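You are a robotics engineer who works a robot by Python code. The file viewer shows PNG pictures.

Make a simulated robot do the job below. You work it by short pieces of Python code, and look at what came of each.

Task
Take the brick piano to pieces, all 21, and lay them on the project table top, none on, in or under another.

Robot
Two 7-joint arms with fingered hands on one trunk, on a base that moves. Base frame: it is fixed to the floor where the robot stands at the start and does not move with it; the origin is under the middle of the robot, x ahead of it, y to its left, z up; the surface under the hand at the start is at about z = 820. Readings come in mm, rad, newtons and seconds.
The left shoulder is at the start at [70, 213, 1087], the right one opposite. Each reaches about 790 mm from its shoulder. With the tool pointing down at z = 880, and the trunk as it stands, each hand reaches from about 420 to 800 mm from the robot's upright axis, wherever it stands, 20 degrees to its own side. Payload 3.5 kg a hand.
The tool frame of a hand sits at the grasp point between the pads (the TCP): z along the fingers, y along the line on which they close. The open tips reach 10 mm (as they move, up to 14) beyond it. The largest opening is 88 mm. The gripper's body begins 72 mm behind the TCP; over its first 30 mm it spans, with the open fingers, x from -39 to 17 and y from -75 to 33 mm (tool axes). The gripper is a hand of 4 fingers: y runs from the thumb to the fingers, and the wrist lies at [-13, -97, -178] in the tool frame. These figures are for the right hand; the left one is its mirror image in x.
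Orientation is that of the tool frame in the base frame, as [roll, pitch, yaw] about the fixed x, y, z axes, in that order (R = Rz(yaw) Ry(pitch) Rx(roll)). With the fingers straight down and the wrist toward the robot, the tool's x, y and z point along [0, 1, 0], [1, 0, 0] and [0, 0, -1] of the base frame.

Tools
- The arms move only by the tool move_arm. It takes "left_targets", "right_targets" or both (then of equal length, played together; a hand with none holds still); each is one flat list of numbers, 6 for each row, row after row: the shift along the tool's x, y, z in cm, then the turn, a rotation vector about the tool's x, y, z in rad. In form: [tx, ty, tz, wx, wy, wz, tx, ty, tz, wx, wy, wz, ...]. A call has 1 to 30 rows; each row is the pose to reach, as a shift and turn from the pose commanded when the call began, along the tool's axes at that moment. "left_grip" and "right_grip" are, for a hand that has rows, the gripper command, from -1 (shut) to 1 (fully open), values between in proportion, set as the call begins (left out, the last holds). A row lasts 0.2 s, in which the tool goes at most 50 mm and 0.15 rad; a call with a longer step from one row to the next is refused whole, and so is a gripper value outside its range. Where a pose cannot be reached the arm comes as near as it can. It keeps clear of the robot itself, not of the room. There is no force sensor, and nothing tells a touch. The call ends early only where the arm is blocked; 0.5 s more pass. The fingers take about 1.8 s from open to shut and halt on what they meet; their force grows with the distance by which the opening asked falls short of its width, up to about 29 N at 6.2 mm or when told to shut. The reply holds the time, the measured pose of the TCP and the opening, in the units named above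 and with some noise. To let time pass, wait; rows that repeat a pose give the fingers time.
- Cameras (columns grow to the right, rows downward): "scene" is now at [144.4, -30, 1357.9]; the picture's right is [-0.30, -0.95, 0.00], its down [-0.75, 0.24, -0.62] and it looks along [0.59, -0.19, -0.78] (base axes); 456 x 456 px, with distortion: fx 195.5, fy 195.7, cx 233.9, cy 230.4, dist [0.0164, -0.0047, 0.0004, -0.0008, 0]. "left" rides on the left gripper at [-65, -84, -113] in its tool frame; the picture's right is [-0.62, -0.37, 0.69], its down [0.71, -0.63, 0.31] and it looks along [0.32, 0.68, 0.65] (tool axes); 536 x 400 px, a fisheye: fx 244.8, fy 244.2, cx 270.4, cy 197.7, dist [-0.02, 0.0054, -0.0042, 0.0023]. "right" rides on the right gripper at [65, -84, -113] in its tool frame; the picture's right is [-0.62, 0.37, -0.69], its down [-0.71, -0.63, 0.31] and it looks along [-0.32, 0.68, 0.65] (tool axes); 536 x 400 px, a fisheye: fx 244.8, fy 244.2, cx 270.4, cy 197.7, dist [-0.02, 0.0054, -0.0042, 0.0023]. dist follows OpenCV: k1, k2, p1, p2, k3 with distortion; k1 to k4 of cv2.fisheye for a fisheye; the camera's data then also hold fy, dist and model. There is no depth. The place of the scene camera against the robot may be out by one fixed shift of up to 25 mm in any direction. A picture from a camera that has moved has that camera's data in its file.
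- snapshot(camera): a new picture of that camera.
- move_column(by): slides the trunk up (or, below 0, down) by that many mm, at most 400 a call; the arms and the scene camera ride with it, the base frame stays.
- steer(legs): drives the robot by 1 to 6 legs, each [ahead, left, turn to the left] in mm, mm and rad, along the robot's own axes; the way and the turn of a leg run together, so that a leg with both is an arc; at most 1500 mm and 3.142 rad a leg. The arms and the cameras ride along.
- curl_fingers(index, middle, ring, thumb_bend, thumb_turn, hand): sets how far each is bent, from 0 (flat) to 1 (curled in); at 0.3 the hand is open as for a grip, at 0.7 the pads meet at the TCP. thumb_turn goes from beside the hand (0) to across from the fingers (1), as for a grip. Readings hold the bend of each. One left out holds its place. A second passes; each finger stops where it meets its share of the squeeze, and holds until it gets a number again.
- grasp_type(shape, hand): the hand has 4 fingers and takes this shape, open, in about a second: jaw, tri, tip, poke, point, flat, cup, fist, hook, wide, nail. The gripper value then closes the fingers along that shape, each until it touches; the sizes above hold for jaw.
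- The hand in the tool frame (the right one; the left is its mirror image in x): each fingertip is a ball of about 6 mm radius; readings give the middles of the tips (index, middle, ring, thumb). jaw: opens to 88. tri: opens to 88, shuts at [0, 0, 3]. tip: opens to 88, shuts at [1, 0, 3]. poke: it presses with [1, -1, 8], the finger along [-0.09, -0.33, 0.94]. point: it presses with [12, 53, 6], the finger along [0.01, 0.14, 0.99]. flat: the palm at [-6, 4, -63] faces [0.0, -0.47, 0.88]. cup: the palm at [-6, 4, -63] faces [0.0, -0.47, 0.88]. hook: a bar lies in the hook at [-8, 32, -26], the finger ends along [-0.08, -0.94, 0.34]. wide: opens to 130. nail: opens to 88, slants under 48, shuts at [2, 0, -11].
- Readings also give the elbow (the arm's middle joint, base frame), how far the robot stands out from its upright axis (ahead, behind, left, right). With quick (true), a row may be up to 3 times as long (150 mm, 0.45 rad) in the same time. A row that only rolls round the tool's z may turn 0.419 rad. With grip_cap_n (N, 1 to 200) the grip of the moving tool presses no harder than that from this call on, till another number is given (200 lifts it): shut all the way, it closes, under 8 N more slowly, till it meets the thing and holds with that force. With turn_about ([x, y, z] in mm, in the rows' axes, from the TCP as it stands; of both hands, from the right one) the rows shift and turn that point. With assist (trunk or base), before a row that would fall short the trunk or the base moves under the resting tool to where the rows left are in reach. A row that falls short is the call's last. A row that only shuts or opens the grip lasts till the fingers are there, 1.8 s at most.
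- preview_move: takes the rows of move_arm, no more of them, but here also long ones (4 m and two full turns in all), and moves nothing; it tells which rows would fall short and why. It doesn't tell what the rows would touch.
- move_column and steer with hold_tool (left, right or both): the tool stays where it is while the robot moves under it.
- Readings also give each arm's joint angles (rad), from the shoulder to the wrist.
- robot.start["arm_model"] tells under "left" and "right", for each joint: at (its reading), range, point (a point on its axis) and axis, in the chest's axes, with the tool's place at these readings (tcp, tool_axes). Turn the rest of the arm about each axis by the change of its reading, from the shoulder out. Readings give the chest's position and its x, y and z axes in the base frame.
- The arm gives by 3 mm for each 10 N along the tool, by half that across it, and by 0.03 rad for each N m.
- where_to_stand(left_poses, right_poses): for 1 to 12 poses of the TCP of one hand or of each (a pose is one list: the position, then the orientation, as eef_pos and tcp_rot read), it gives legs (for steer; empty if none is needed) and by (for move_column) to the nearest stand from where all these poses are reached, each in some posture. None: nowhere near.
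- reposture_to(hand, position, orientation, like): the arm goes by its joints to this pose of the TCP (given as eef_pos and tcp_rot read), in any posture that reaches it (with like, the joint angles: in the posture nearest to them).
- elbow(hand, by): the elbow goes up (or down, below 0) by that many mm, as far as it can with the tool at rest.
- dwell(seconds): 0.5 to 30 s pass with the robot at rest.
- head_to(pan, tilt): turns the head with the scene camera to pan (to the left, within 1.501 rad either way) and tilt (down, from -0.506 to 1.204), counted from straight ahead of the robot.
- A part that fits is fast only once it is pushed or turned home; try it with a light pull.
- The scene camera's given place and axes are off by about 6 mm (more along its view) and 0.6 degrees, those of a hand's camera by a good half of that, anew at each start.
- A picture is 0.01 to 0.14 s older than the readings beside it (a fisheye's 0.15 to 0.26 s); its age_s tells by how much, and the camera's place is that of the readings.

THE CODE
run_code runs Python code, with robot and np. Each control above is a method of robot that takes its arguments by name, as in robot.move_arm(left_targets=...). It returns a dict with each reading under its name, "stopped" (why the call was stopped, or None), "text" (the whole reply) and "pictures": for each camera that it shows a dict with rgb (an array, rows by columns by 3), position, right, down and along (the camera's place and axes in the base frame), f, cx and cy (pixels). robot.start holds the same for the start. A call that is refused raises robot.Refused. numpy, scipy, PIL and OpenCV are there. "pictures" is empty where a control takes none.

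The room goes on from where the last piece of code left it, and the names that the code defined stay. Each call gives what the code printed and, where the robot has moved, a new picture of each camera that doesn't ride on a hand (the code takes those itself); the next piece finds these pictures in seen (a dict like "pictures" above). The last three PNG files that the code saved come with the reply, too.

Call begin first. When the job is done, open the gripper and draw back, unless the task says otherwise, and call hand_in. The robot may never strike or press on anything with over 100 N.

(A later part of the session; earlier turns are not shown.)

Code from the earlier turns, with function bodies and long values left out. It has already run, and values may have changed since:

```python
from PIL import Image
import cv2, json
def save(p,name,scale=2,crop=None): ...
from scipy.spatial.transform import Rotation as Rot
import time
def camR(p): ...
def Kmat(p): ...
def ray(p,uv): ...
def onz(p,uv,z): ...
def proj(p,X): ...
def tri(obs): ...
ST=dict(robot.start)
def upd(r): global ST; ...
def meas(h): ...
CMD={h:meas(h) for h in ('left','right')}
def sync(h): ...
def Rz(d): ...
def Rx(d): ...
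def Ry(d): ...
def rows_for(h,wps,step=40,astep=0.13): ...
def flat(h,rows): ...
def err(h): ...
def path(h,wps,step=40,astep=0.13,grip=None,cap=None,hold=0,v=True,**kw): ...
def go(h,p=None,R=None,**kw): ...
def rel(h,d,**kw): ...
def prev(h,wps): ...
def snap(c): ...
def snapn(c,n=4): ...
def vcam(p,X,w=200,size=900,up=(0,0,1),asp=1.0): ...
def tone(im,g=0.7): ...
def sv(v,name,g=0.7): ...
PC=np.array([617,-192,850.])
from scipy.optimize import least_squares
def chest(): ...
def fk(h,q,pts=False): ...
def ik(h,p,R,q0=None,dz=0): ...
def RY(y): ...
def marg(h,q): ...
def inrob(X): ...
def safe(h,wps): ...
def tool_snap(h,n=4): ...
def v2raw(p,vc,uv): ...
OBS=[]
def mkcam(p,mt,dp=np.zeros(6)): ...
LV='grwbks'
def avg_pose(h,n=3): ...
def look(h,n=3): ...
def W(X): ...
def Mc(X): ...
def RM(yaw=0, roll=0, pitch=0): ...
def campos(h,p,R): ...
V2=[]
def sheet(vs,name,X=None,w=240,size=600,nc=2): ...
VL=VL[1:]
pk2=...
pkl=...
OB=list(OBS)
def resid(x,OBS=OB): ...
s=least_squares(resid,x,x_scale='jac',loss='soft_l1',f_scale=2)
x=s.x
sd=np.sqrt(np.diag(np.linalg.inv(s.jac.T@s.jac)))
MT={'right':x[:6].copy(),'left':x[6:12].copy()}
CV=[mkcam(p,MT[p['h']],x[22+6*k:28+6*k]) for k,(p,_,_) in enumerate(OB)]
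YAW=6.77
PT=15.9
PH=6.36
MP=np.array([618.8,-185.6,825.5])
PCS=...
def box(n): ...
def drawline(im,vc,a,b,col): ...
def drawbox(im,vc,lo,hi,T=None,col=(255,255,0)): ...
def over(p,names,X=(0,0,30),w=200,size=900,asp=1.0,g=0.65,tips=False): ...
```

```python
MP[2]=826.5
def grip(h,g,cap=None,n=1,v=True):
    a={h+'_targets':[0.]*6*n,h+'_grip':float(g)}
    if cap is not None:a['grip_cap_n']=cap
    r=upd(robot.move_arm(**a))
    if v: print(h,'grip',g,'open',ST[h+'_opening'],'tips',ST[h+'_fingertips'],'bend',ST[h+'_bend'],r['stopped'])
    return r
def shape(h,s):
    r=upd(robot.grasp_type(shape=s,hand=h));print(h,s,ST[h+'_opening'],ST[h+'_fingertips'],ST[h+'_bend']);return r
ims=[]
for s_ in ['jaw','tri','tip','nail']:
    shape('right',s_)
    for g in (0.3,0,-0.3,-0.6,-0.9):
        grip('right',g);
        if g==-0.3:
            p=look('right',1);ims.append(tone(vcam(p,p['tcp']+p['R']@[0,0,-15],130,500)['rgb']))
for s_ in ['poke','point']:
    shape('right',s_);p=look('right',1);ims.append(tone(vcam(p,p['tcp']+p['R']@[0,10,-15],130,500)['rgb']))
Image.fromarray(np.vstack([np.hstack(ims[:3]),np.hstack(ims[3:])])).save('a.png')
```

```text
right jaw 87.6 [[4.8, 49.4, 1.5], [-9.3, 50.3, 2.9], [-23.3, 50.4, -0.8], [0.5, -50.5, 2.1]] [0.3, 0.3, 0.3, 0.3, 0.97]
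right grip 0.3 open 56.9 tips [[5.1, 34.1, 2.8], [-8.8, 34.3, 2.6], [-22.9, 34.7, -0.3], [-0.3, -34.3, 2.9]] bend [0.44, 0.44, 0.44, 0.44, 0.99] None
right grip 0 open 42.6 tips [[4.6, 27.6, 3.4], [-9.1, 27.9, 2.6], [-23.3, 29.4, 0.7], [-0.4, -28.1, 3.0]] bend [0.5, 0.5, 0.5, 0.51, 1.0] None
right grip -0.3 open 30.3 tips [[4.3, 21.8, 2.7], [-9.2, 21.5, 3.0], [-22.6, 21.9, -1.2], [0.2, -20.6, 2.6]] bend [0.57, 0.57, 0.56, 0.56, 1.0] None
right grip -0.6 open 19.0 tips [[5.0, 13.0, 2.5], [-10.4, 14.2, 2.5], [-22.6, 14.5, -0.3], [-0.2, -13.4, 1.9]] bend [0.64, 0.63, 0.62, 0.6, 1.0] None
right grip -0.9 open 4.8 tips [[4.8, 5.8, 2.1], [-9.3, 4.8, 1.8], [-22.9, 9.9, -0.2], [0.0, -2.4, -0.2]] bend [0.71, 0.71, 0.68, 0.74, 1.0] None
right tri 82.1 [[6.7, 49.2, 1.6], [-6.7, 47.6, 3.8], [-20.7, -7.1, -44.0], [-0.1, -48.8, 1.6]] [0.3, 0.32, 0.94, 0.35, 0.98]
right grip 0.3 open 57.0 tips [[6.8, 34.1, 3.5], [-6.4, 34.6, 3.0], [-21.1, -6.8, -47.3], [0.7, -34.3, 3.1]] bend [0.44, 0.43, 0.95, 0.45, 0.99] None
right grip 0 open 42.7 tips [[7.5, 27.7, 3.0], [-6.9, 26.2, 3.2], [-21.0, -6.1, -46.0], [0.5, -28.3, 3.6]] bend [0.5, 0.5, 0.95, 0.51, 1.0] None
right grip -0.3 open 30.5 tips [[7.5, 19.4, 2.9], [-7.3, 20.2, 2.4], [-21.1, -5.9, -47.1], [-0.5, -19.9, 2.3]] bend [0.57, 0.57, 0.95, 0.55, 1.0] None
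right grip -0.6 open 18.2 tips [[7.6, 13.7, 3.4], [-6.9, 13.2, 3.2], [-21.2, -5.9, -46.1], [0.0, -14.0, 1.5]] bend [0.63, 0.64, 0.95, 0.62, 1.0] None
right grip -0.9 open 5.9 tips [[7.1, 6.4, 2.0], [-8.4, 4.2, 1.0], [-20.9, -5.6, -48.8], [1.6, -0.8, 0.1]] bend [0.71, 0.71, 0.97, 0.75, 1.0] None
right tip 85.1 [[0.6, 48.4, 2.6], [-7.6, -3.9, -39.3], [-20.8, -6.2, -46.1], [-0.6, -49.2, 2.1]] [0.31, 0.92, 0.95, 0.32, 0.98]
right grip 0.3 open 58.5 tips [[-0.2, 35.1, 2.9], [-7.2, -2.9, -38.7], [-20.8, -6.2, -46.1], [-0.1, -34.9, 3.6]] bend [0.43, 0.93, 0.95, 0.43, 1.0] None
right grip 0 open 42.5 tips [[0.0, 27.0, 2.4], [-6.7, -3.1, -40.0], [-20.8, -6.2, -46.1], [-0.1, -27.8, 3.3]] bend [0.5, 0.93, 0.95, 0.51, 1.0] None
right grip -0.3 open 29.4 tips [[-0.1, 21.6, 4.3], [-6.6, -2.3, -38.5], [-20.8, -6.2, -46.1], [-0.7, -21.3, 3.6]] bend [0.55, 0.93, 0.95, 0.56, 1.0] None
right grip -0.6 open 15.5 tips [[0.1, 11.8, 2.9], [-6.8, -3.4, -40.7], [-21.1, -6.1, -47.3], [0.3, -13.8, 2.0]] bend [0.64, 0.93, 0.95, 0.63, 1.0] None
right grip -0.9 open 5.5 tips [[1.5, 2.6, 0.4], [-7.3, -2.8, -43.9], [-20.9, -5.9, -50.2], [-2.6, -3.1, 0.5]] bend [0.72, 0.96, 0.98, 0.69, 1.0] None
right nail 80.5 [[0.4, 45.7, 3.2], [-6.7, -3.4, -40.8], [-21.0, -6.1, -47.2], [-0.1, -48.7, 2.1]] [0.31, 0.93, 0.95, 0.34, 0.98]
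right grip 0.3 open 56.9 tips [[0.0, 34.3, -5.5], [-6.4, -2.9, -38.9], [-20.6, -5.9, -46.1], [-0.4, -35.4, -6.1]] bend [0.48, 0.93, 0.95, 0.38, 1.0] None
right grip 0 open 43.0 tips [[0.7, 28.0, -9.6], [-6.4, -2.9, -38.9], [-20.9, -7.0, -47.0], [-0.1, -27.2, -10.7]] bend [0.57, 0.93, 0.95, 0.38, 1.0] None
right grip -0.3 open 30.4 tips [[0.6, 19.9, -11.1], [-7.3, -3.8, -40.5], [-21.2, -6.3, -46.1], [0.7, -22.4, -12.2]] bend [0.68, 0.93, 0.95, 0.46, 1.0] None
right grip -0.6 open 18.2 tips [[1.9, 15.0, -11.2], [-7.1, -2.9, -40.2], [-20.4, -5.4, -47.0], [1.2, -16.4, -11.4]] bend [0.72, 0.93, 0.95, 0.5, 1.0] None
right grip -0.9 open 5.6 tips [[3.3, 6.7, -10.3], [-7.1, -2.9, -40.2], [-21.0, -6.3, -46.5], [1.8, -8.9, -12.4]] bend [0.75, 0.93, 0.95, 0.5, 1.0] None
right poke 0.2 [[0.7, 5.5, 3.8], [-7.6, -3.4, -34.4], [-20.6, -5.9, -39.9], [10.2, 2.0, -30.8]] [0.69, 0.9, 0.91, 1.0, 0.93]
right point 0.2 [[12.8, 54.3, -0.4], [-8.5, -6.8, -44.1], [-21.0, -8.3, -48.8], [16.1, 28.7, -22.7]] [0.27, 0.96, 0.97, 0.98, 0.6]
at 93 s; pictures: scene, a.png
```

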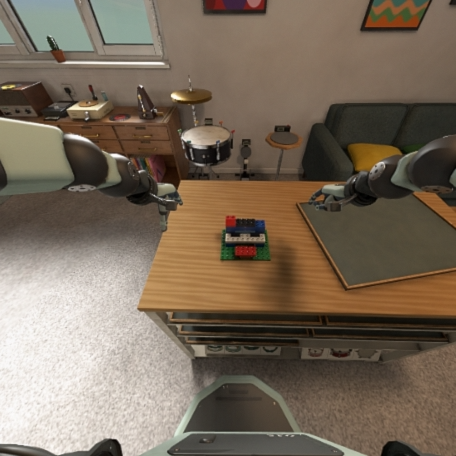

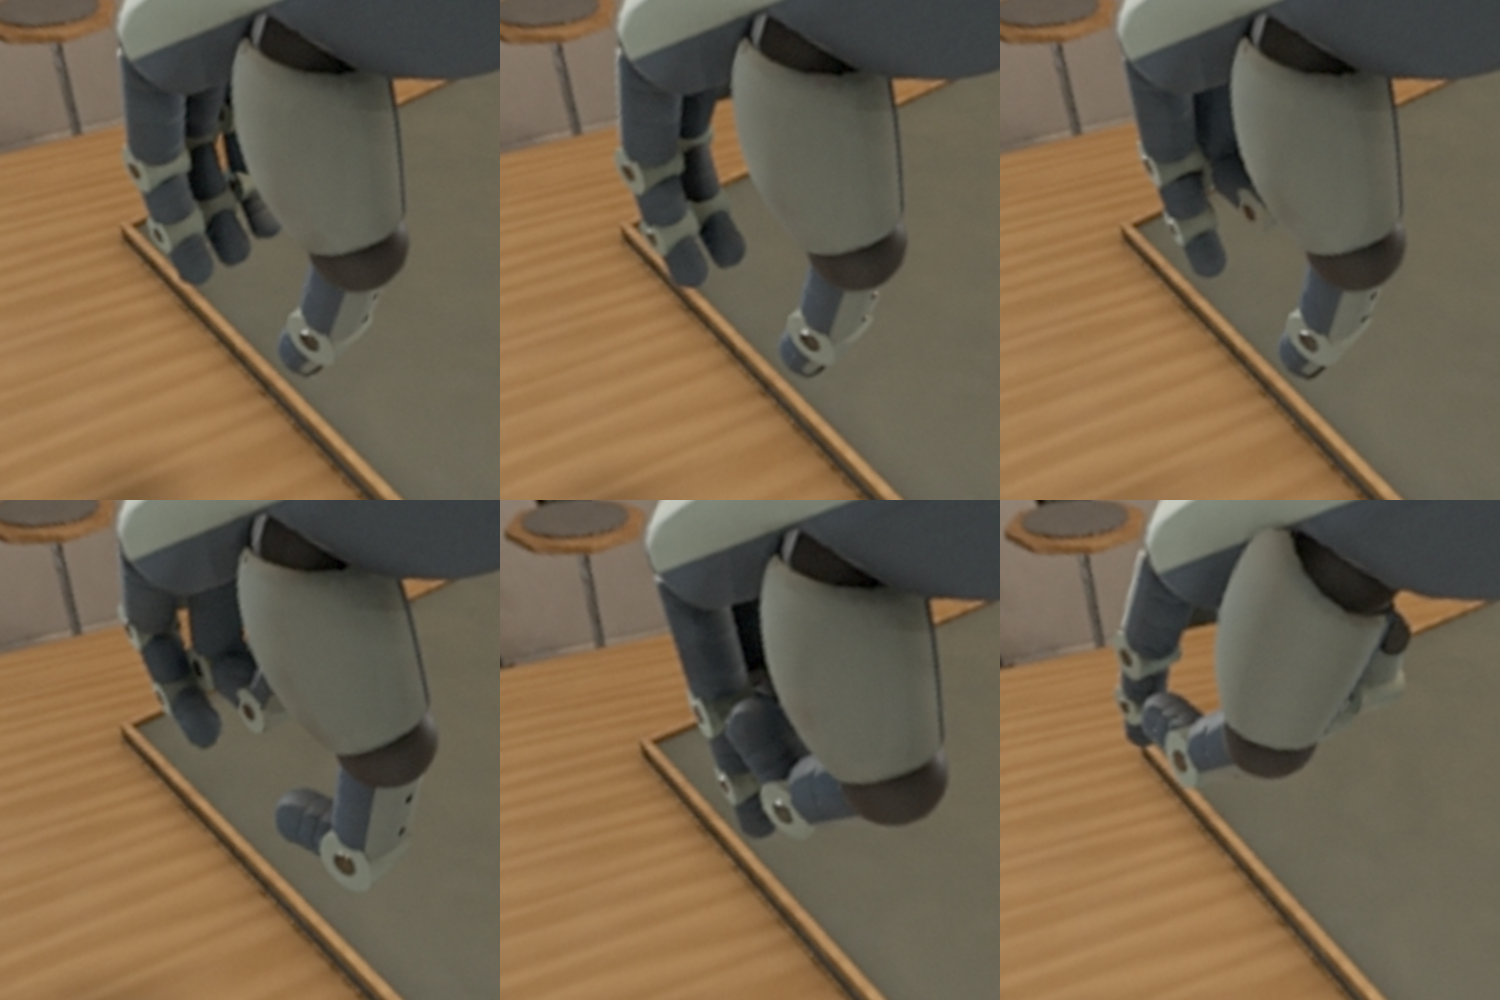

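```python
shape('right','tri');grip('right',-0.3,v=False);shape('left','fist')
wp=[(W((20,130,180)),RM(-60,-10)),(W((45,30,170)),RM(-90,-30))]
safe('left',wp);path('left',wp)
wp=[(W((-50,-80,230)),RM(0)),(W((-45,-20,215)),RM(0))]
safe('right',wp);path('right',wp)
ims=[]
def prof():
    p=look('left',2);t,R=avg_pose('right',1);vc=vcam(p,t+R@[0,0,-25],150,500);im=np.ascontiguousarray(tone(vc['rgb']))
    for tp in ST['right_fingertips']:
        P=t+R@tp;q=proj(vc,P)[0];cv2.circle(im,tuple(q.astype(int)),int(6*vc['f']/np.dot(P-vc['position'],vc['along'])),(255,0,255),1,cv2.LINE_AA)
    drawline(im,vc,t+R@[0,-60,0],t+R@[0,60,0],(255,255,0));ims.append(im)
prof();grip('right',0.1,v=False);prof();grip('right',-0.6,v=False);prof()
shape('right','nail')
for g in (0.1,-0.3,-0.6): grip('right',g,v=False);prof()
Image.fromarray(np.vstack([np.hstack(ims[:3]),np.hstack(ims[3:])])).save('a.png')
sv(look('left',1),'b.png')
```

```text
right tri 81.9 [[7.2, 50.1, 2.0], [-8.1, 46.2, 2.3], [-21.0, -5.7, -46.9], [0.9, -46.6, 2.8]] [0.3, 0.33, 0.95, 0.33, 0.97]
left fist 0.1 [[-5.0, -4.6, -46.8], [8.3, -6.4, -42.9], [21.0, -8.5, -50.0], [-18.1, 17.9, -16.8]] [0.99, 0.96, 0.98, 0.87, 0.65]
left at [ 658.8 -148.9  997.2] err [-1.1  1.6  0.7] [-0.1 -0.1  0. ] open 80.9 t 99.8
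right at [ 576.8 -210.4 1040.5] err [ 0.3  0.4 -1. ] [-0.4  0.   0.1] open 28.6 t 102.2
right nail 82.6 [[1.9, 48.2, 2.5], [-7.2, -2.8, -36.2], [-21.0, -5.7, -45.5], [-0.5, -48.8, 2.5]] [0.31, 0.91, 0.95, 0.33, 0.98]
at 120 s; pictures: scene, a.png, b.png
```

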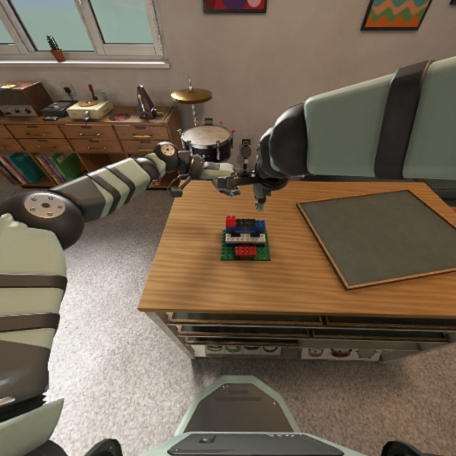

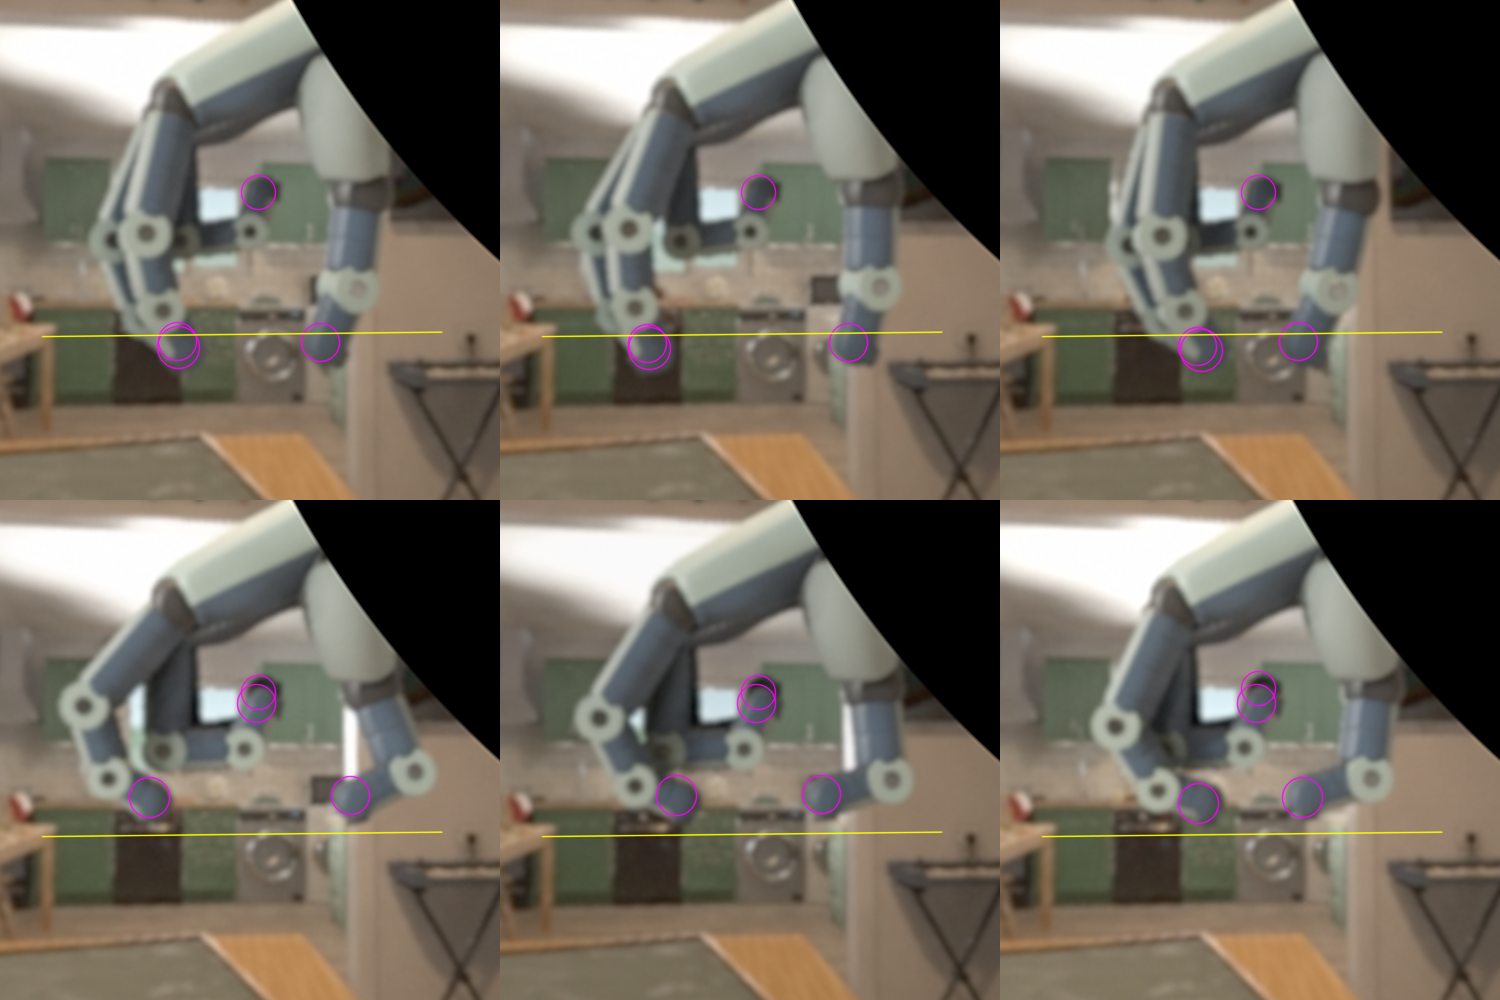

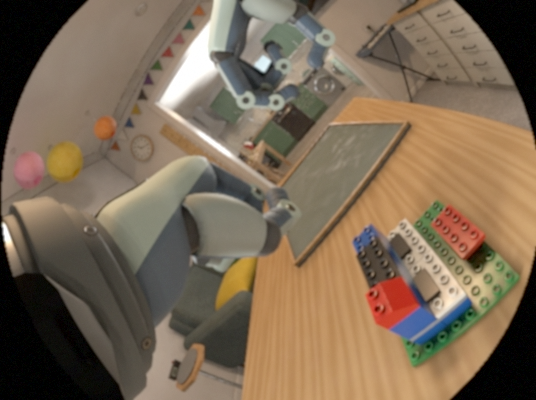

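```python
go('right',W((-30,-130,180)),RM(0))
shape('left','poke')
def tipsM(h,n=1):
    T=[]
    for i in range(n):
        upd(robot.dwell(seconds=0.5));p,R=meas(h);T.append(Mc(np.array(ST[h+'_fingertips'])@R.T+p))
    return np.mean(T,0)
def status(h,n=3):
    E=[];A=[];T=[];L=[];O=[]
    for i in range(n):
        upd(robot.dwell(seconds=0.5));p,R=meas(h);e=err(h);E.append(e[0]@Rz(YAW));A.append(e[1]@Rz(YAW));L.append(ST[h+'_fingertips']);T.append(Mc(np.array(ST[h+'_fingertips'])@R.T+p));O.append(ST[h+'_opening'])
    T=np.mean(T,0);L=np.mean(L,0)
    print(h,'cmd',Mc(CMD[h][0]),'err',np.mean(E,0),'ang',np.mean(A,0),'open %.1f'%np.mean(O),'| idx',T[0],'mid',T[1],'th',T[3],'| loc',L[0],L[3])
    return np.mean(E,0),T,L
POKE={'left':np.array([-0.7,5.5,3.8]),'right':np.array([0.7,5.5,3.8])}
RL=RM(-90,-20)
def at(X,R,tip): return W(X)-R@np.array(tip,float)
wp=[(at((39.75,47.7,120),RL,POKE['left']),RL),(at((39.75,47.7,97),RL,POKE['left']),RL)]
safe('left',wp);path('left',wp,step=25)
status('left',4)
p=look('left',2);Image.fromarray(over(p,['slope','lid'],(30,45,85),130,800,tips=True)).save('a.png')
```

```text
right at [ 605.9 -318.7 1005.1] err [ 1.6 -0.5 -1.4] [-0.4  0.   0.1] open 17.4 t 120.8
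left poke 0.1 [[-0.4, 5.7, 4.3], [7.2, -3.5, -36.5], [21.5, -5.6, -43.2], [-9.8, 0.5, -32.0]] [0.66, 0.91, 0.93, 1.0, 0.92]
left at [ 652.4 -127.4  925.3] err [-0.2 -0.4  0.1] [-0.2  0.2  0. ] open 0.1 t 123.9
left cmd [40.5 54.2 98.7] err [-0.  -0.2  0.3] ang [-0.1  0.2  0.2] open 0.1 | idx [38.5 53.  95.5] mid [ 48.   69.5 135.5] th [ 36.   68.  131.4] | loc [-1.9 -0.3  3.6] [ -4.5  -2.  -35.2]
at 127 s; pictures: scene, a.png
```

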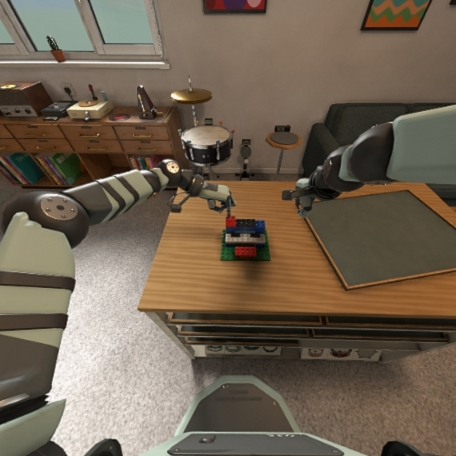

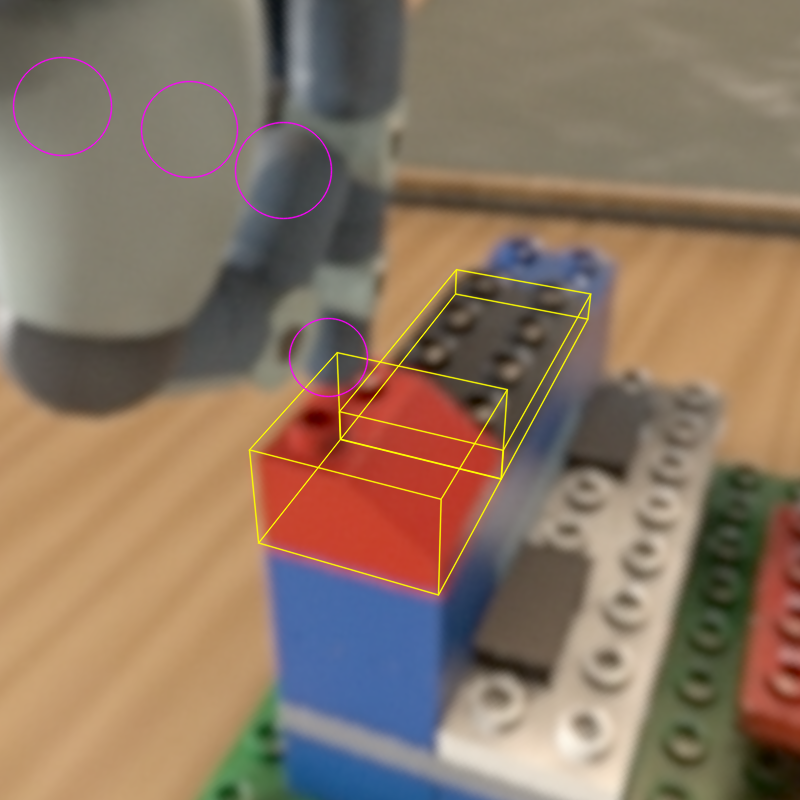

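```python
POKE={'left':np.array([-1.5,-0.4,3.5]),'right':np.array([1.5,-0.4,3.5])}
for z in (95,91,88,85,83):
    go('left',at((39.75,47.7,z),RL,POKE['left']),RL,v=False,step=4);print(z,end=' ');status('left',4)
p=look('left',2);Image.fromarray(over(p,['slope','lid'],(30,45,85),130,800,tips=True)).save('a.png')
```

```text
95 left cmd [41.3 48.5 98.4] err [-0.2  0.3  1. ] ang [-0.1  0.2  0.2] open 0.1 | idx [39.1 47.9 95.9] mid [ 48.5  64.3 135.9] th [ 36.6  62.8 131.8] | loc [-1.9 -0.3  3.6] [ -4.5  -2.  -35.2]
91 left cmd [41.3 48.5 94.4] err [-1.   0.5  1.6] ang [-0.1  0.2  0.2] open 0.1 | idx [38.4 48.1 92.5] mid [ 47.8  64.5 132.5] th [ 35.9  63.1 128.4] | loc [-1.9 -0.3  3.6] [ -4.5  -2.  -35.2]
88 left cmd [41.3 48.5 91.4] err [-0.7  0.2  2.8] ang [-0.1  0.2  0.2] open 0.1 | idx [39.  48.4 92.2] mid [ 48.1  64.1 130.7] th [ 36.   63.1 126.6] | loc [-1.6 -0.4  2. ] [ -4.7  -2.4 -35.4]
85 left cmd [41.3 48.5 88.4] err [-0.6  0.7  5.5] ang [-0.3  0.   0.1] open 0.1 | idx [38.8 48.7 91.7] mid [ 48.   64.7 130.5] th [ 35.8  64.1 126.3] | loc [-1.9 -0.3  2.3] [ -4.8  -2.8 -35.5]
83 left cmd [41.3 48.5 86.4] err [-1.2  0.1  6.3] ang [-0.3 -0.2  0.1] open 0.1 | idx [39.4 45.3 90.7] mid [ 47.3  64.2 129.3] th [ 35.1  63.6 125.1] | loc [-0.7  2.4  3.1] [ -4.8  -2.8 -35.5]
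at 141 s; pictures: scene, a.png
```

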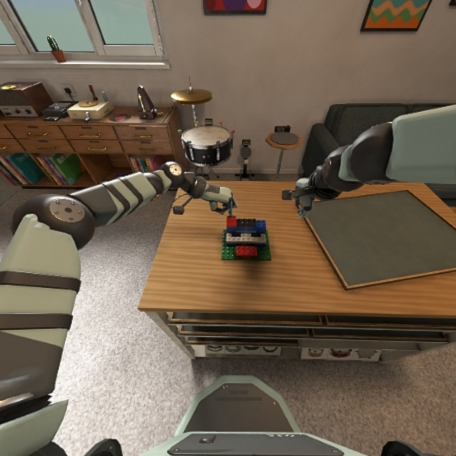

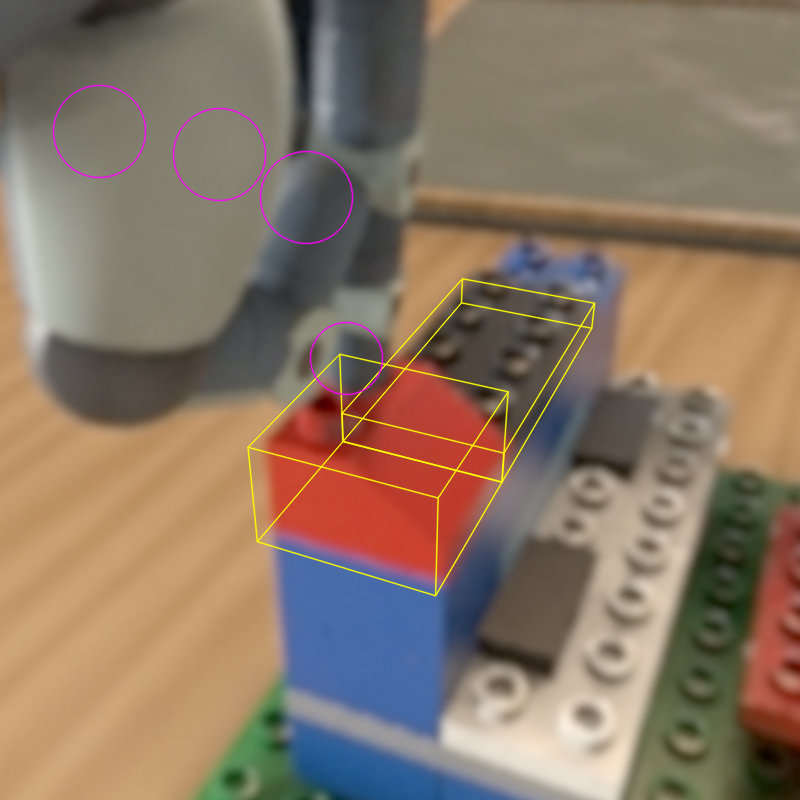

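```python
go('left',at((39.75,47.7,87),RL,POKE['left']),RL,v=False,step=4);status('left',3)
COL={'base':'g','brown':'n','seat':'r','legFL':'b','legBL':'b','legFR':'b','legBR':'b','pedal':'y','greyL':'e','greyR':'e','whiteL':'w','whiteR':'w','tileL':'k','tileR':'k','w1L':'b','w1M':'l','w1R':'b','w2L':'b','w2R':'b','lid':'k','slope':'r'}
PCS['base']=(0,8,0,10,-1,1,1)
ON=list(PCS)
from scipy.ndimage import map_coordinates,gaussian_filter
from scipy.optimize import minimize
def cast(o,D,boxes):
    best=np.full(len(D),1e9);idx=np.full(len(D),-1);face=np.full(len(D),-1)
    for k,(lo,hi) in enumerate(boxes):
        with np.errstate(all='ignore'):
            t0=(lo-o)/D;t1=(hi-o)/D
        tn=np.minimum(t0,t1);tf=np.maximum(t0,t1).min(1);f=tn.argmax(1);tn=tn.max(1)
        m=(tn<tf)&(tn>0)&(tn<best);best[m]=tn[m];idx[m]=k;face[m]=f[m]
    return best,idx,face
def edge_samples(o,boxes,cols,skip=(),ds=2.5):
    Pp=[];Dd=[]
    for k,(lo,hi) in enumerate(boxes):
        if k in skip: continue
        for ax in range(3):
            a,b=[i for i in range(3) if i!=ax]
            ts=np.arange(lo[ax]+1.5,hi[ax]-1.4,ds)
            for va in (lo[a],hi[a]):
                for vb in (lo[b],hi[b]):
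                    q=np.zeros((len(ts),3));q[:,ax]=ts;q[:,a]=va;q[:,b]=vb;Pp.append(q);Dd.append(np.tile(np.eye(3)[ax],(len(ts),1)))
    Pp=np.vstack(Pp);Dd=np.vstack(Dd)
    _,u=np.unique(np.round(np.c_[Pp,Dd],0),axis=0,return_index=True);Pp=Pp[u];Dd=Dd[u]
    V=Pp-o;L=np.linalg.norm(V,axis=1);V/=L[:,None];N=np.cross(V,Dd);s=np.linalg.norm(N,axis=1);N/=s[:,None]+1e-9
    t,_,_=cast(o,V,[(lo+.05,hi-.05) for lo,hi in boxes]);vis=(t>L-0.6)&(s>0.25)
    res=[]
    for sg in (1,-1):
        d=Pp+sg*0.8*N-o;d/=np.linalg.norm(d,axis=1,keepdims=True);res.append(cast(o,d,boxes))
    cc=np.array(list(cols)+['t']);c1,c2=cc[res[0][1]],cc[res[1][1]]
    w=np.where(c1!=c2,1.0,np.where(res[0][2]!=res[1][2],0.4,0))*vis
    for k in skip: w[(res[0][1]==k)|(res[1][1]==k)]=0
    m=w>0;return Pp[m],N[m],w[m]
def fitpose(views,boxes,cols,pose,skip=(),rng=6,free=(0,1,2),v=False):
    # pose: x,y,yaw,z
    pose=np.array(pose,float)
    def prep(pose):
        out=[]
        for p in views:
            o=(p['position']-[pose[0],pose[1],pose[3]])@Rz(pose[2]);Pp,N,w=edge_samples(o,boxes,cols,skip)
            out.append((p,Pp,N,w,np.linalg.norm(Pp-o,axis=1)/p['f']))
        return out
    ims=[np.sqrt(np.clip(np.asarray(p['rgb'],np.float32),0,255)/255) for p in views]
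    def score(ps,data,ims,dl):
        S=0;Wt=0
        for (p,Pp,N,w,px),im in zip(data,ims):
            R=Rz(ps[2]);t=np.array([ps[0],ps[1],ps[3]])
            a=proj(p,np.vstack([Pp+N*(dl*px)[:,None],Pp-N*(dl*px)[:,None]])@R.T+t).astype(np.float32)
            c=np.stack([map_coordinates(im[...,i],[a[:,1],a[:,0]],order=1,mode='nearest') for i in range(3)],1)
            n=len(Pp);d=np.linalg.norm(c[:n]-c[n:],axis=1);ok=(c[:n].sum(1)>0.12)&(c[n:].sum(1)>0.12)
            S+=(w*ok*np.tanh(d/0.35)).sum();Wt+=w.sum()
        return S/Wt
    data=prep(pose)
    if rng:
        ib=[gaussian_filter(i,(1,1,0)) for i in ims];g=np.arange(-rng,rng+.1,2.);best=(-1,pose)
        for dx in g:
            for dy in g:
                for da in ((-3,0,3) if rng<8 else (-9,-6,-3,0,3,6,9)):
                    ps=pose+[dx,dy,da,0];sc=score(ps,data,ib,2.0)
                    if sc>best[0]:best=(sc,ps)
        pose=best[1];data=prep(pose)
    fr=list(free)
    for sg,dl,st in ((0.8,1.5,1.5),(0,1.0,0.6)):
        ib=[gaussian_filter(i,(sg,sg,0)) for i in ims] if sg else ims
        def f(z):
            ps=pose.copy();ps[fr]+=z;return -score(ps,data,ib,dl)
        r=minimize(f,np.zeros(len(fr)),method='Nelder-Mead',options=dict(initial_simplex=np.vstack([np.zeros(len(fr)),np.eye(len(fr))*st]),xatol=0.05,fatol=1e-4))
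        pose[fr]+=r.x
    return pose,-r.fun
def locate(views,rng=4,free=(0,1,2),set_=True):
    global YAW
    if isinstance(views,dict):views=[views]
    ps,sc=fitpose(views,[box(n) for n in ON],[COL[n] for n in ON],[MP[0],MP[1],YAW,MP[2]],skip=[ON.index('slope')] if 'slope' in ON else (),rng=rng,free=free)
    d=Mc([ps[0],ps[1],ps[3]]);print('model moved',d,'yaw %.2f'%(ps[2]-YAW),'score %.2f'%sc,'pose',np.round(ps,2).tolist())
    if set_: MP[0],MP[1],YAW=ps[:3]
    return ps
t0=time.time()
locate(CV,0,(0,1,2,3),False)
for v in CV: locate(v,4,set_=False)
print(time.time()-t0)
pl=look('left',3);locate(pl,6,set_=False)
```

```text
left cmd [41.3 48.5 90.4] err [-0.9 -0.6  3.2] ang [0.  0.  0.2] open 0.1 | idx [39.6 44.6 91.5] mid [ 47.7  63.3 130.2] th [ 35.5  62.7 126. ] | loc [-0.7  2.4  3.1] [ -4.8  -2.8 -35.5]
model moved [0.1 0.2 0.1] yaw 0.05 score 0.46 pose [618.92, -185.4, 6.82, 826.57]
model moved [-0.1 -0.   0. ] yaw 0.00 score 0.58 pose [618.66, -185.64, 6.77, 826.5]
model moved [-0.2  0.1  0. ] yaw -0.24 score 0.46 pose [618.58, -185.54, 6.53, 826.5]
model moved [-0.2  0.3  0. ] yaw -0.01 score 0.48 pose [618.6, -185.29, 6.76, 826.5]
model moved [0.3 0.2 0. ] yaw 0.23 score 0.50 pose [619.08, -185.37, 7.0, 826.5]
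model moved [0.5 0.6 0. ] yaw -0.07 score 0.43 pose [619.26, -184.94, 6.7, 826.5]
model moved [0.3 0.4 0. ] yaw -0.04 score 0.48 pose [619.02, -185.16, 6.73, 826.5]
model moved [0.1 0.5 0. ] yaw 0.01 score 0.53 pose [618.88, -185.12, 6.78, 826.5]
model moved [-0.2  0.   0. ] yaw 0.15 score 0.36 pose [618.62, -185.58, 6.92, 826.5]
model moved [0.7 0.6 0. ] yaw 0.52 score 0.47 pose [619.42, -184.93, 7.29, 826.5]
model moved [ 0.3 -0.5  0. ] yaw 0.03 score 0.43 pose [619.18, -186.07, 6.8, 826.5]
model moved [ 0.2 -0.   0. ] yaw -0.17 score 0.44 pose [619.04, -185.6, 6.6, 826.5]
model moved [0.4 0.1 0. ] yaw 0.09 score 0.43 pose [619.21, -185.43, 6.86, 826.5]
8.032360553741455
model moved [-0.  -4.1  0. ] yaw -0.16 score 0.49 pose [619.24, -189.68, 6.61, 826.5]
at 145 s; pictures: scene
```

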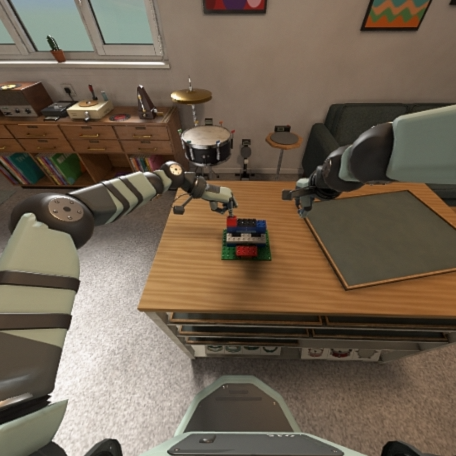

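```python
locate(pl,6)
def gval(w): return 2*w/88-1
shape('right','tri');grip('right',gval(46),v=False)
R=RM(0)
wp=[(W((31.8,-30,130)),R),(W((31.8,2,90)),R)]
print(prev('right',wp+[(W((31.8,2,70)),R)]))
safe('right',wp);path('right',wp,step=25)
status('right')
pr=look('right',3);locate(pr,4,set_=False)
Image.fromarray(over(pr,['slope','lid'],(30,5,70),150,800,tips=True)).save('a.png')
pl=look('left',1);sv(pl,'b.png')
```

```text
model moved [-0.  -4.1  0. ] yaw -0.16 score 0.49 pose [619.24, -189.68, 6.61, 826.5]
right tri 80.7 [[7.1, 47.8, 2.1], [-8.0, 46.2, 4.4], [-21.5, -5.6, -47.1], [0.5, -49.5, 1.7]] [0.32, 0.33, 0.95, 0.33, 0.97]
every row is in reach
right fingertips at the last pose, as now bent (base frame): [[678.0, -174.0, 893.0], [681.0, -188.0, 893.0], [647.0, -206.0, 942.0], [622.0, -187.0, 893.0]]
right at [ 652.1 -184.   916.4] err [ 1.5  0.  -0.1] [-0.4  0.2  0.3] open 45.4 t 149.4
right cmd [31.8  2.  90. ] err [ 0.7 -0.8  0.6] ang [-0.4  0.1  0.3] open 45.4 | idx [61.   8.5 87.4] mid [61.5 -5.4 86.9] th [ 2.8  1.3 87.4] | loc [ 7.1 28.5  3.1] [  0.2 -29.7   3.3]
model moved [1.1 1.3 0. ] yaw -0.04 score 0.51 pose [620.19, -188.23, 6.57, 826.5]
at 153 s; pictures: scene, a.png, b.png
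```

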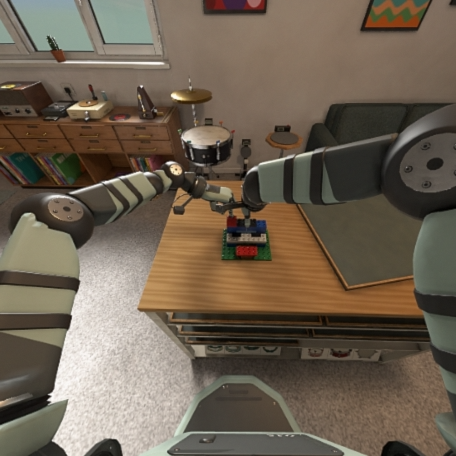

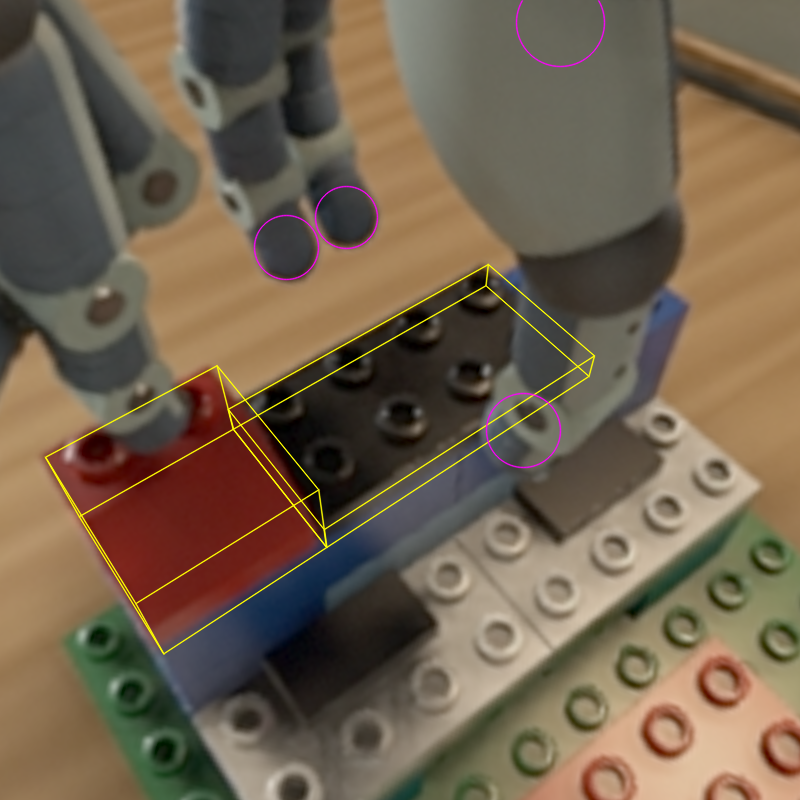

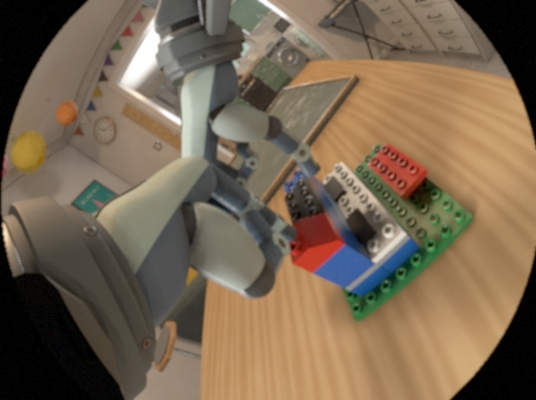

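```python
locate([pl,pr],0)
go('right',W((31.6,4,69.8)),RM(0),step=10);status('right')
grip('right',-1,n=2);status('right');status('left',2)
ims=[]
def shot(h,X,w=110,size=500,names=(),n=1,tips=False):
    p=look(h,n);ims.append(over(p,names,X,w,size,tips=tips));return p
def flush(name='a.png',nc=3):
    global ims
    while len(ims)%nc: ims.append(ims[0]*0)
    Image.fromarray(np.vstack([np.hstack(ims[i:i+nc]) for i in range(0,len(ims),nc)])).save(name);ims=[]
shot('right',(25,10,60))
for k in range(2):
    rel('right',(0,0,2),v=False);status('right');status('left',2);shot('right',(25,10,60))
flush()
```

```text
model moved [0.6 1.  0. ] yaw 0.22 score 0.44 pose [619.76, -188.64, 6.83, 826.5]
right at [ 652.7 -180.   896.3] err [2.  0.9 0. ] [-0.4  0.2  0.1] open 45.4 t 154.1
right cmd [31.6  4.  69.8] err [2.1 0.8 0. ] ang [-0.4  0.1  0.1] open 45.4 | idx [62.2 11.9 66.6] mid [62.7 -2.  66.1] th [ 4.   4.9 66.5] | loc [ 7.1 28.5  3.1] [  0.2 -29.7   3.3]
right grip -1 open 24.7 tips [[7.7, 18.6, 3.3], [-8.5, 18.7, 2.6], [-20.7, -6.0, -50.7], [-0.9, -18.7, 1.6]] bend [0.58, 0.59, 0.97, 0.58, 1.0] None
right cmd [31.6  4.  69.8] err [ 2.1  0.7 -0.2] ang [-0.4  0.1  0.1] open 23.6 | idx [52.3 10.5 67.3] mid [52.1 -1.8 66.3] th [15.   3.7 68. ] | loc [ 5.8 18.6  2.2] [ -0.9 -18.7   1.6]
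left cmd [40.7 51.6 90.4] err [-1.1 -0.8  3.1] ang [-0.1  0.1  0. ] open 0.1 | idx [38.9 47.4 91.9] mid [ 47.   66.2 130.1] th [ 34.8  65.6 125.9] | loc [-0.7  2.6  2.7] [ -4.8  -2.8 -35.5]
right cmd [31.6  4.  71.8] err [ 1.4 -0.  -1.5] ang [-0.4  0.2  0.1] open 23.2 | idx [51.5 10.6 67.7] mid [51.4 -2.5 67. ] th [14.3  3.  68.8] | loc [ 6.6 18.6  2.5] [ -0.9 -18.7   1.6]
left cmd [40.7 51.6 90.4] err [-1.1 -0.9  3.3] ang [-0.2  0.1  0. ] open 0.1 | idx [39.  46.3 92. ] mid [ 47.1  66.2 130.2] th [ 34.9  65.6 126.1] | loc [-0.7  3.6  3.1] [ -4.8  -2.8 -35.5]
right cmd [31.6  4.  73.8] err [ 1.4 -0.4 -1.4] ang [-0.4  0.1  0.1] open 23.0 | idx [51.7 11.6 69.2] mid [51.6 -2.7 69.2] th [14.   4.6 70.3] | loc [ 8.  18.8  3.1] [  1.1 -19.    2.1]
left cmd [40.7 51.6 90.4] err [-0.6  1.3  4.7] ang [-0.1  0.1  0. ] open 0.1 | idx [39.1 49.2 93.8] mid [ 47.5  68.3 131.6] th [ 35.3  67.7 127.5] | loc [-1.   3.   2.5] [ -4.8  -2.8 -35.5]
at 168 s; pictures: scene, a.png
```

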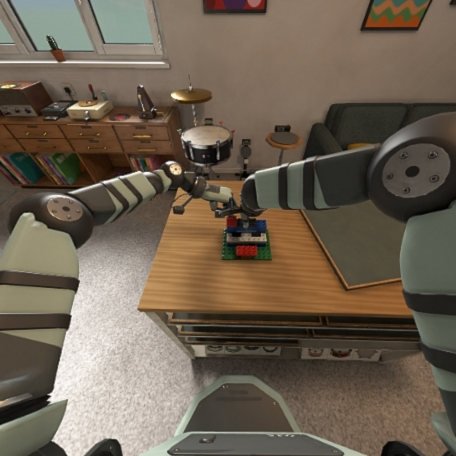

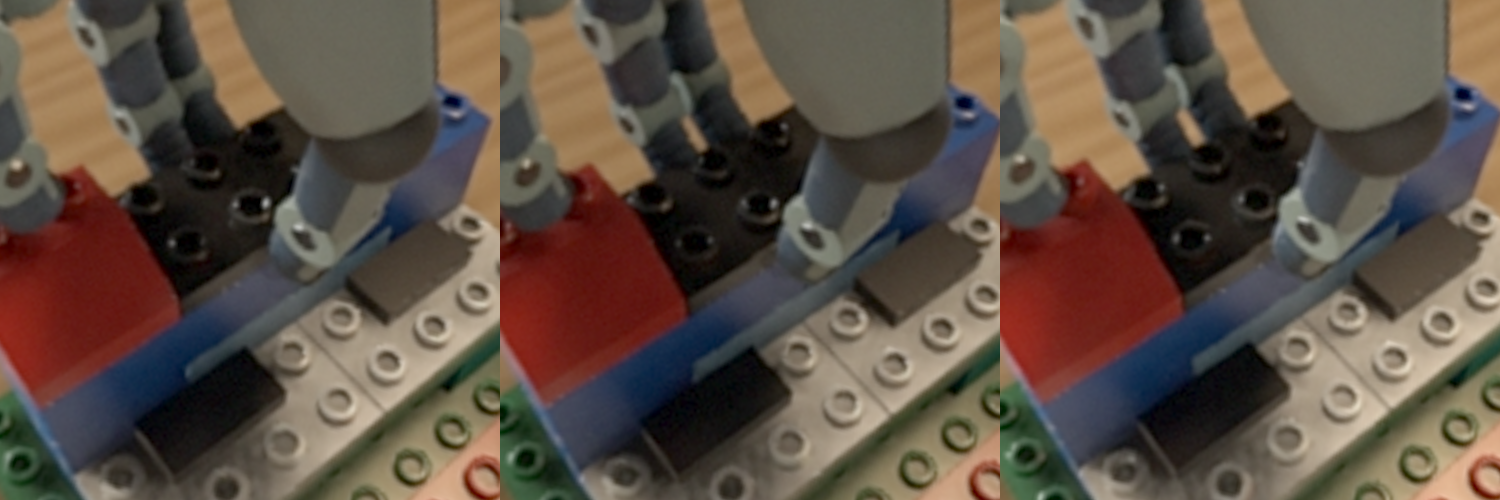

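```python
def about(h,X,axis,deg,d=(0,0,0),base=None):
    p,R=base or CMD[h];Q=Rot.from_rotvec(np.radians(deg)*(Rz(YAW)@np.array(axis,float))).as_matrix();c=W(X)
    return c+Q@(p-c)+Rz(YAW)@np.array(d,float),Q@R
rel('right',(0,0,-3.5),v=False);status('right',2);status('left',2)
b0=CMD['right']
for a in (-4,-8,-12):
    go('right',*about('right',(16,0,63.6),(0,1,0),a,base=b0),astep=0.03,v=False);print(a);status('right',2);status('left',2);shot('right',(25,10,60));shot('left',(25,10,45),150)
flush(nc=2)
```

```text
right cmd [31.6  4.  70.3] err [ 0.7 -1.5  0.5] ang [-0.4  0.   0.1] open 23.1 | idx [51.6  9.8 67.7] mid [50.9 -3.8 67.6] th [13.3  3.6 68.7] | loc [ 7.3 19.3  3. ] [  1.1 -19.    2.1]
left cmd [40.7 51.6 90.4] err [-0.5  0.4  3.1] ang [-0.1  0.1  0. ] open 0.1 | idx [38.9 48.4 91.6] mid [ 47.7  67.4 130. ] th [ 35.4  66.8 125.9] | loc [-1.3  2.8  3. ] [ -4.8  -2.8 -35.5]
-4
right cmd [31.1  4.  71.4] err [ 1.5 -1.1 -0.9] ang [-0.1  0.4  0. ] open 22.8 | idx [51.6 12.6 68.8] mid [51.5 -4.7 68.9] th [13.7  4.  67.1] | loc [ 9.7 18.9  2.8] [  1.1 -19.    2.1]
left cmd [40.7 51.6 90.4] err [-0.9  0.3  3.1] ang [-0.1  0.1  0. ] open 0.1 | idx [38.3 47.6 91.5] mid [ 47.3  67.3 130. ] th [ 35.1  66.8 125.9] | loc [-1.5  3.4  3.4] [ -4.8  -2.8 -35.5]
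-8
right cmd [30.5  4.  72.4] err [ 1.   0.5 -1.6] ang [-0.2  0.4  0.1] open 23.3 | idx [51.6 10.5 70.5] mid [51.5 -2.6 69.6] th [14.5  5.  66.6] | loc [ 5.9 20.   2.9] [  0.5 -17.4   1.9]
left cmd [40.7 51.6 90.4] err [-0.7  0.1  3. ] ang [-0.1  0.1  0. ] open 0.1 | idx [39.4 48.  91.4] mid [ 47.5  67.2 129.9] th [ 35.3  66.6 125.8] | loc [-0.6  2.8  3.2] [ -4.8  -2.8 -35.5]
-12
right cmd [29.9  4.  73.4] err [ 0.8 -0.5  1.7] ang [-0.2 -0.2 -0.2] open 21.7 | idx [47.8 11.1 75.2] mid [49.1 -5.  75.7] th [14.5  1.8 69.6] | loc [ 7.7 16.7  3.5] [ -1.8 -17.    2. ]
left cmd [40.7 51.6 90.4] err [-1.3  0.6  2. ] ang [0.1 0.2 0. ] open 0.1 | idx [38.5 48.1 90.2] mid [ 47.   67.4 129. ] th [ 34.8  66.9 124.9] | loc [-0.9  3.1  3.5] [ -4.8  -2.8 -35.5]
at 182 s; pictures: scene, a.png
```

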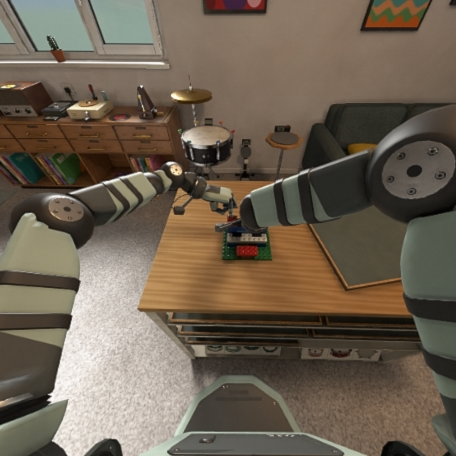

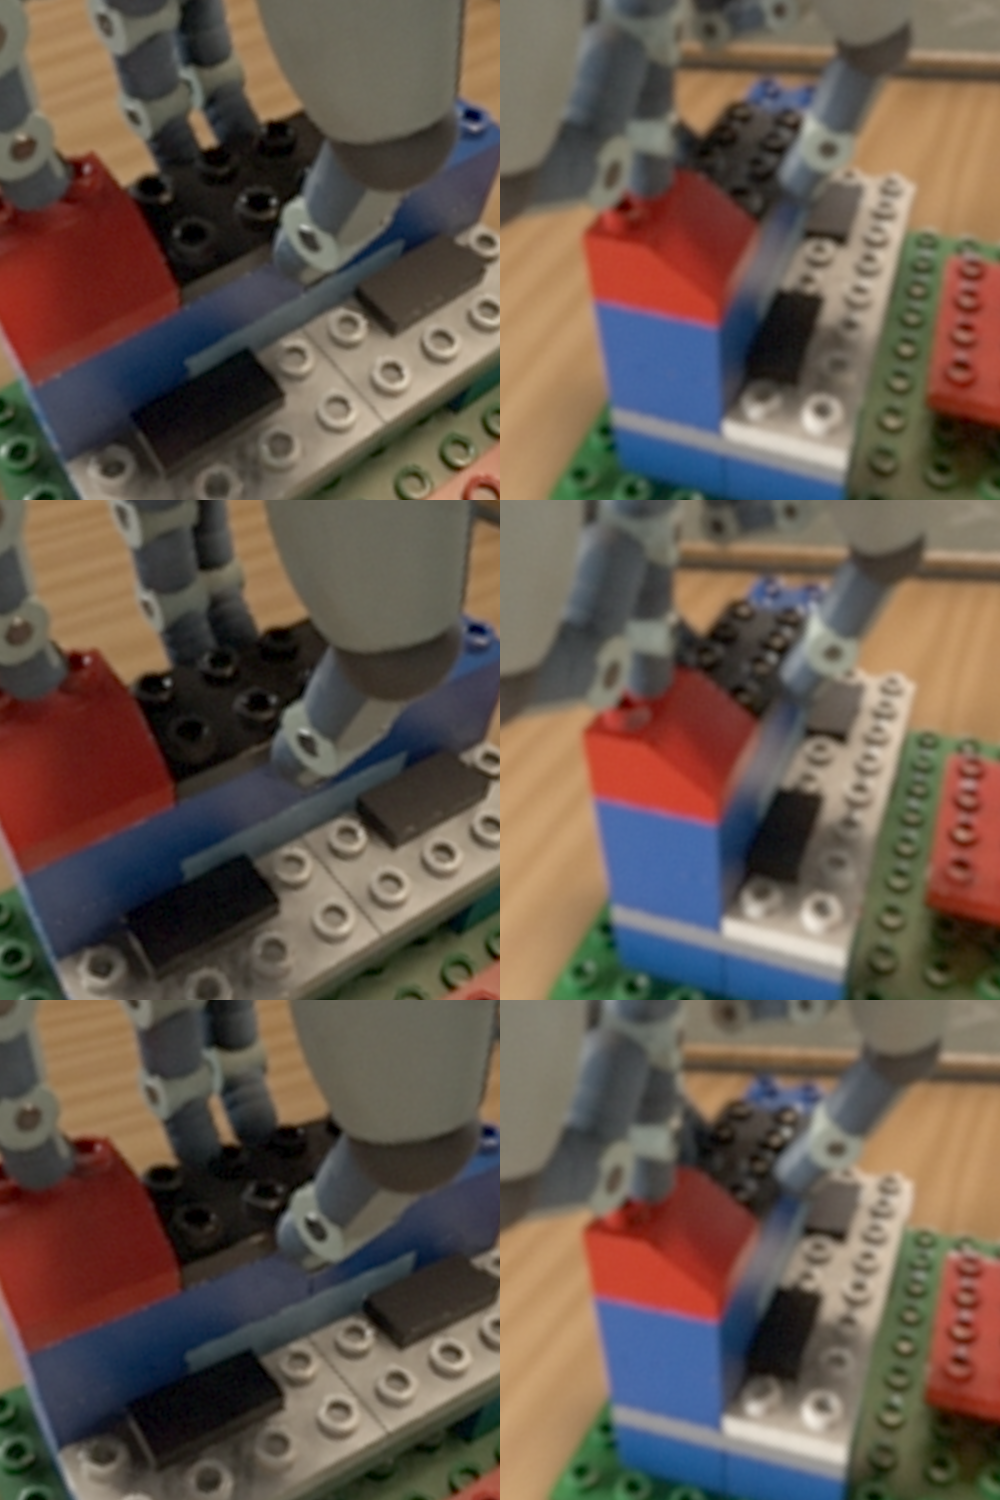

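```python
grip('right',gval(46),v=False)
path('right',[(W((31.6,4,95)),RM(0)),(W((20,-60,130)),RM(0))],step=20,v=False)
go('left',at((39.75,50,125),RL,POKE['left']),RL,step=15,v=False)
pr=look('right',3);locate(pr,4)
Image.fromarray(over(pr,['slope','lid','base'],(10,0,40),200,800)).save('a.png')
shape('right','poke');shape('left','tri');grip('left',gval(46),v=False)
RR=RM(70,15)
wp=[(at((31.8,-60,130),RR,POKE['right']),RR),(at((31.8,-47.7,80),RR,POKE['right']),RR)]
safe('right',wp);path('right',wp,step=25);status('right')
R=RM(0)
wp=[(W((20,70,130)),RM(-20)),(W((31.8,47.7,105)),R)]
safe('left',wp);path('left',wp,step=25);status('left')
pl=look('left',3);pr=look('right',3);locate(pl,0,set_=False);locate(pr,0,set_=False);locate([pl,pr],0)
```

```text
model moved [1.8 0.8 0. ] yaw -0.60 score 0.49 pose [621.44, -187.66, 6.23, 826.5]
right poke 0.0 [[0.8, 4.6, 4.4], [-7.5, -3.1, -33.8], [-20.6, -5.9, -41.7], [9.6, 0.4, -32.0]] [0.68, 0.89, 0.92, 1.0, 0.93]
left tri 79.3 [[-6.0, 44.9, 4.3], [7.1, 43.3, 4.2], [21.1, -6.7, -44.6], [-0.1, -47.7, 2.7]] [0.33, 0.36, 0.95, 0.33, 0.97]
right at [ 660.5 -231.9  909.5] err [ 0.6  0.6 -0.3] [-0.1  0.2  0.1] open 0.0 t 196.3
right cmd [ 33.3 -48.7  83.3] err [ 0.7  0.4 -0.2] ang [-0.1  0.2  0.1] open 0.0 | idx [ 33.1 -45.4  81.2] mid [ 39.9 -63.9 119.6] th [ 28.2 -58.1 116.7] | loc [1.7 1.9 2.6] [  5.4  -2.7 -34.9]
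left at [ 647.7 -137.7  932.7] err [-0.2 -0.9  1.2] [-0.2 -0.1 -0.3] open 45.2 t 201.5
left cmd [ 31.8  47.7 105. ] err [-0.4 -1.   1.1] ang [-0.2  0.  -0.3] open 45.2 | idx [ 60.3  39.4 103.2] mid [ 59.7  53.6 102.8] th [  2.1  47.1 104. ] | loc [-7.2 28.9  2.9] [  0.2 -29.3   2.1]
model moved [-0.2 -2.3  0. ] yaw -0.01 score 0.46 pose [621.47, -189.93, 6.22, 826.5]
model moved [ 0.9 -2.5  0. ] yaw -0.13 score 0.47 pose [622.56, -190.06, 6.1, 826.5]
model moved [ 0.4 -2.4  0. ] yaw -0.03 score 0.45 pose [622.1, -190.04, 6.2, 826.5]
at 206 s; pictures: scene, a.png
```

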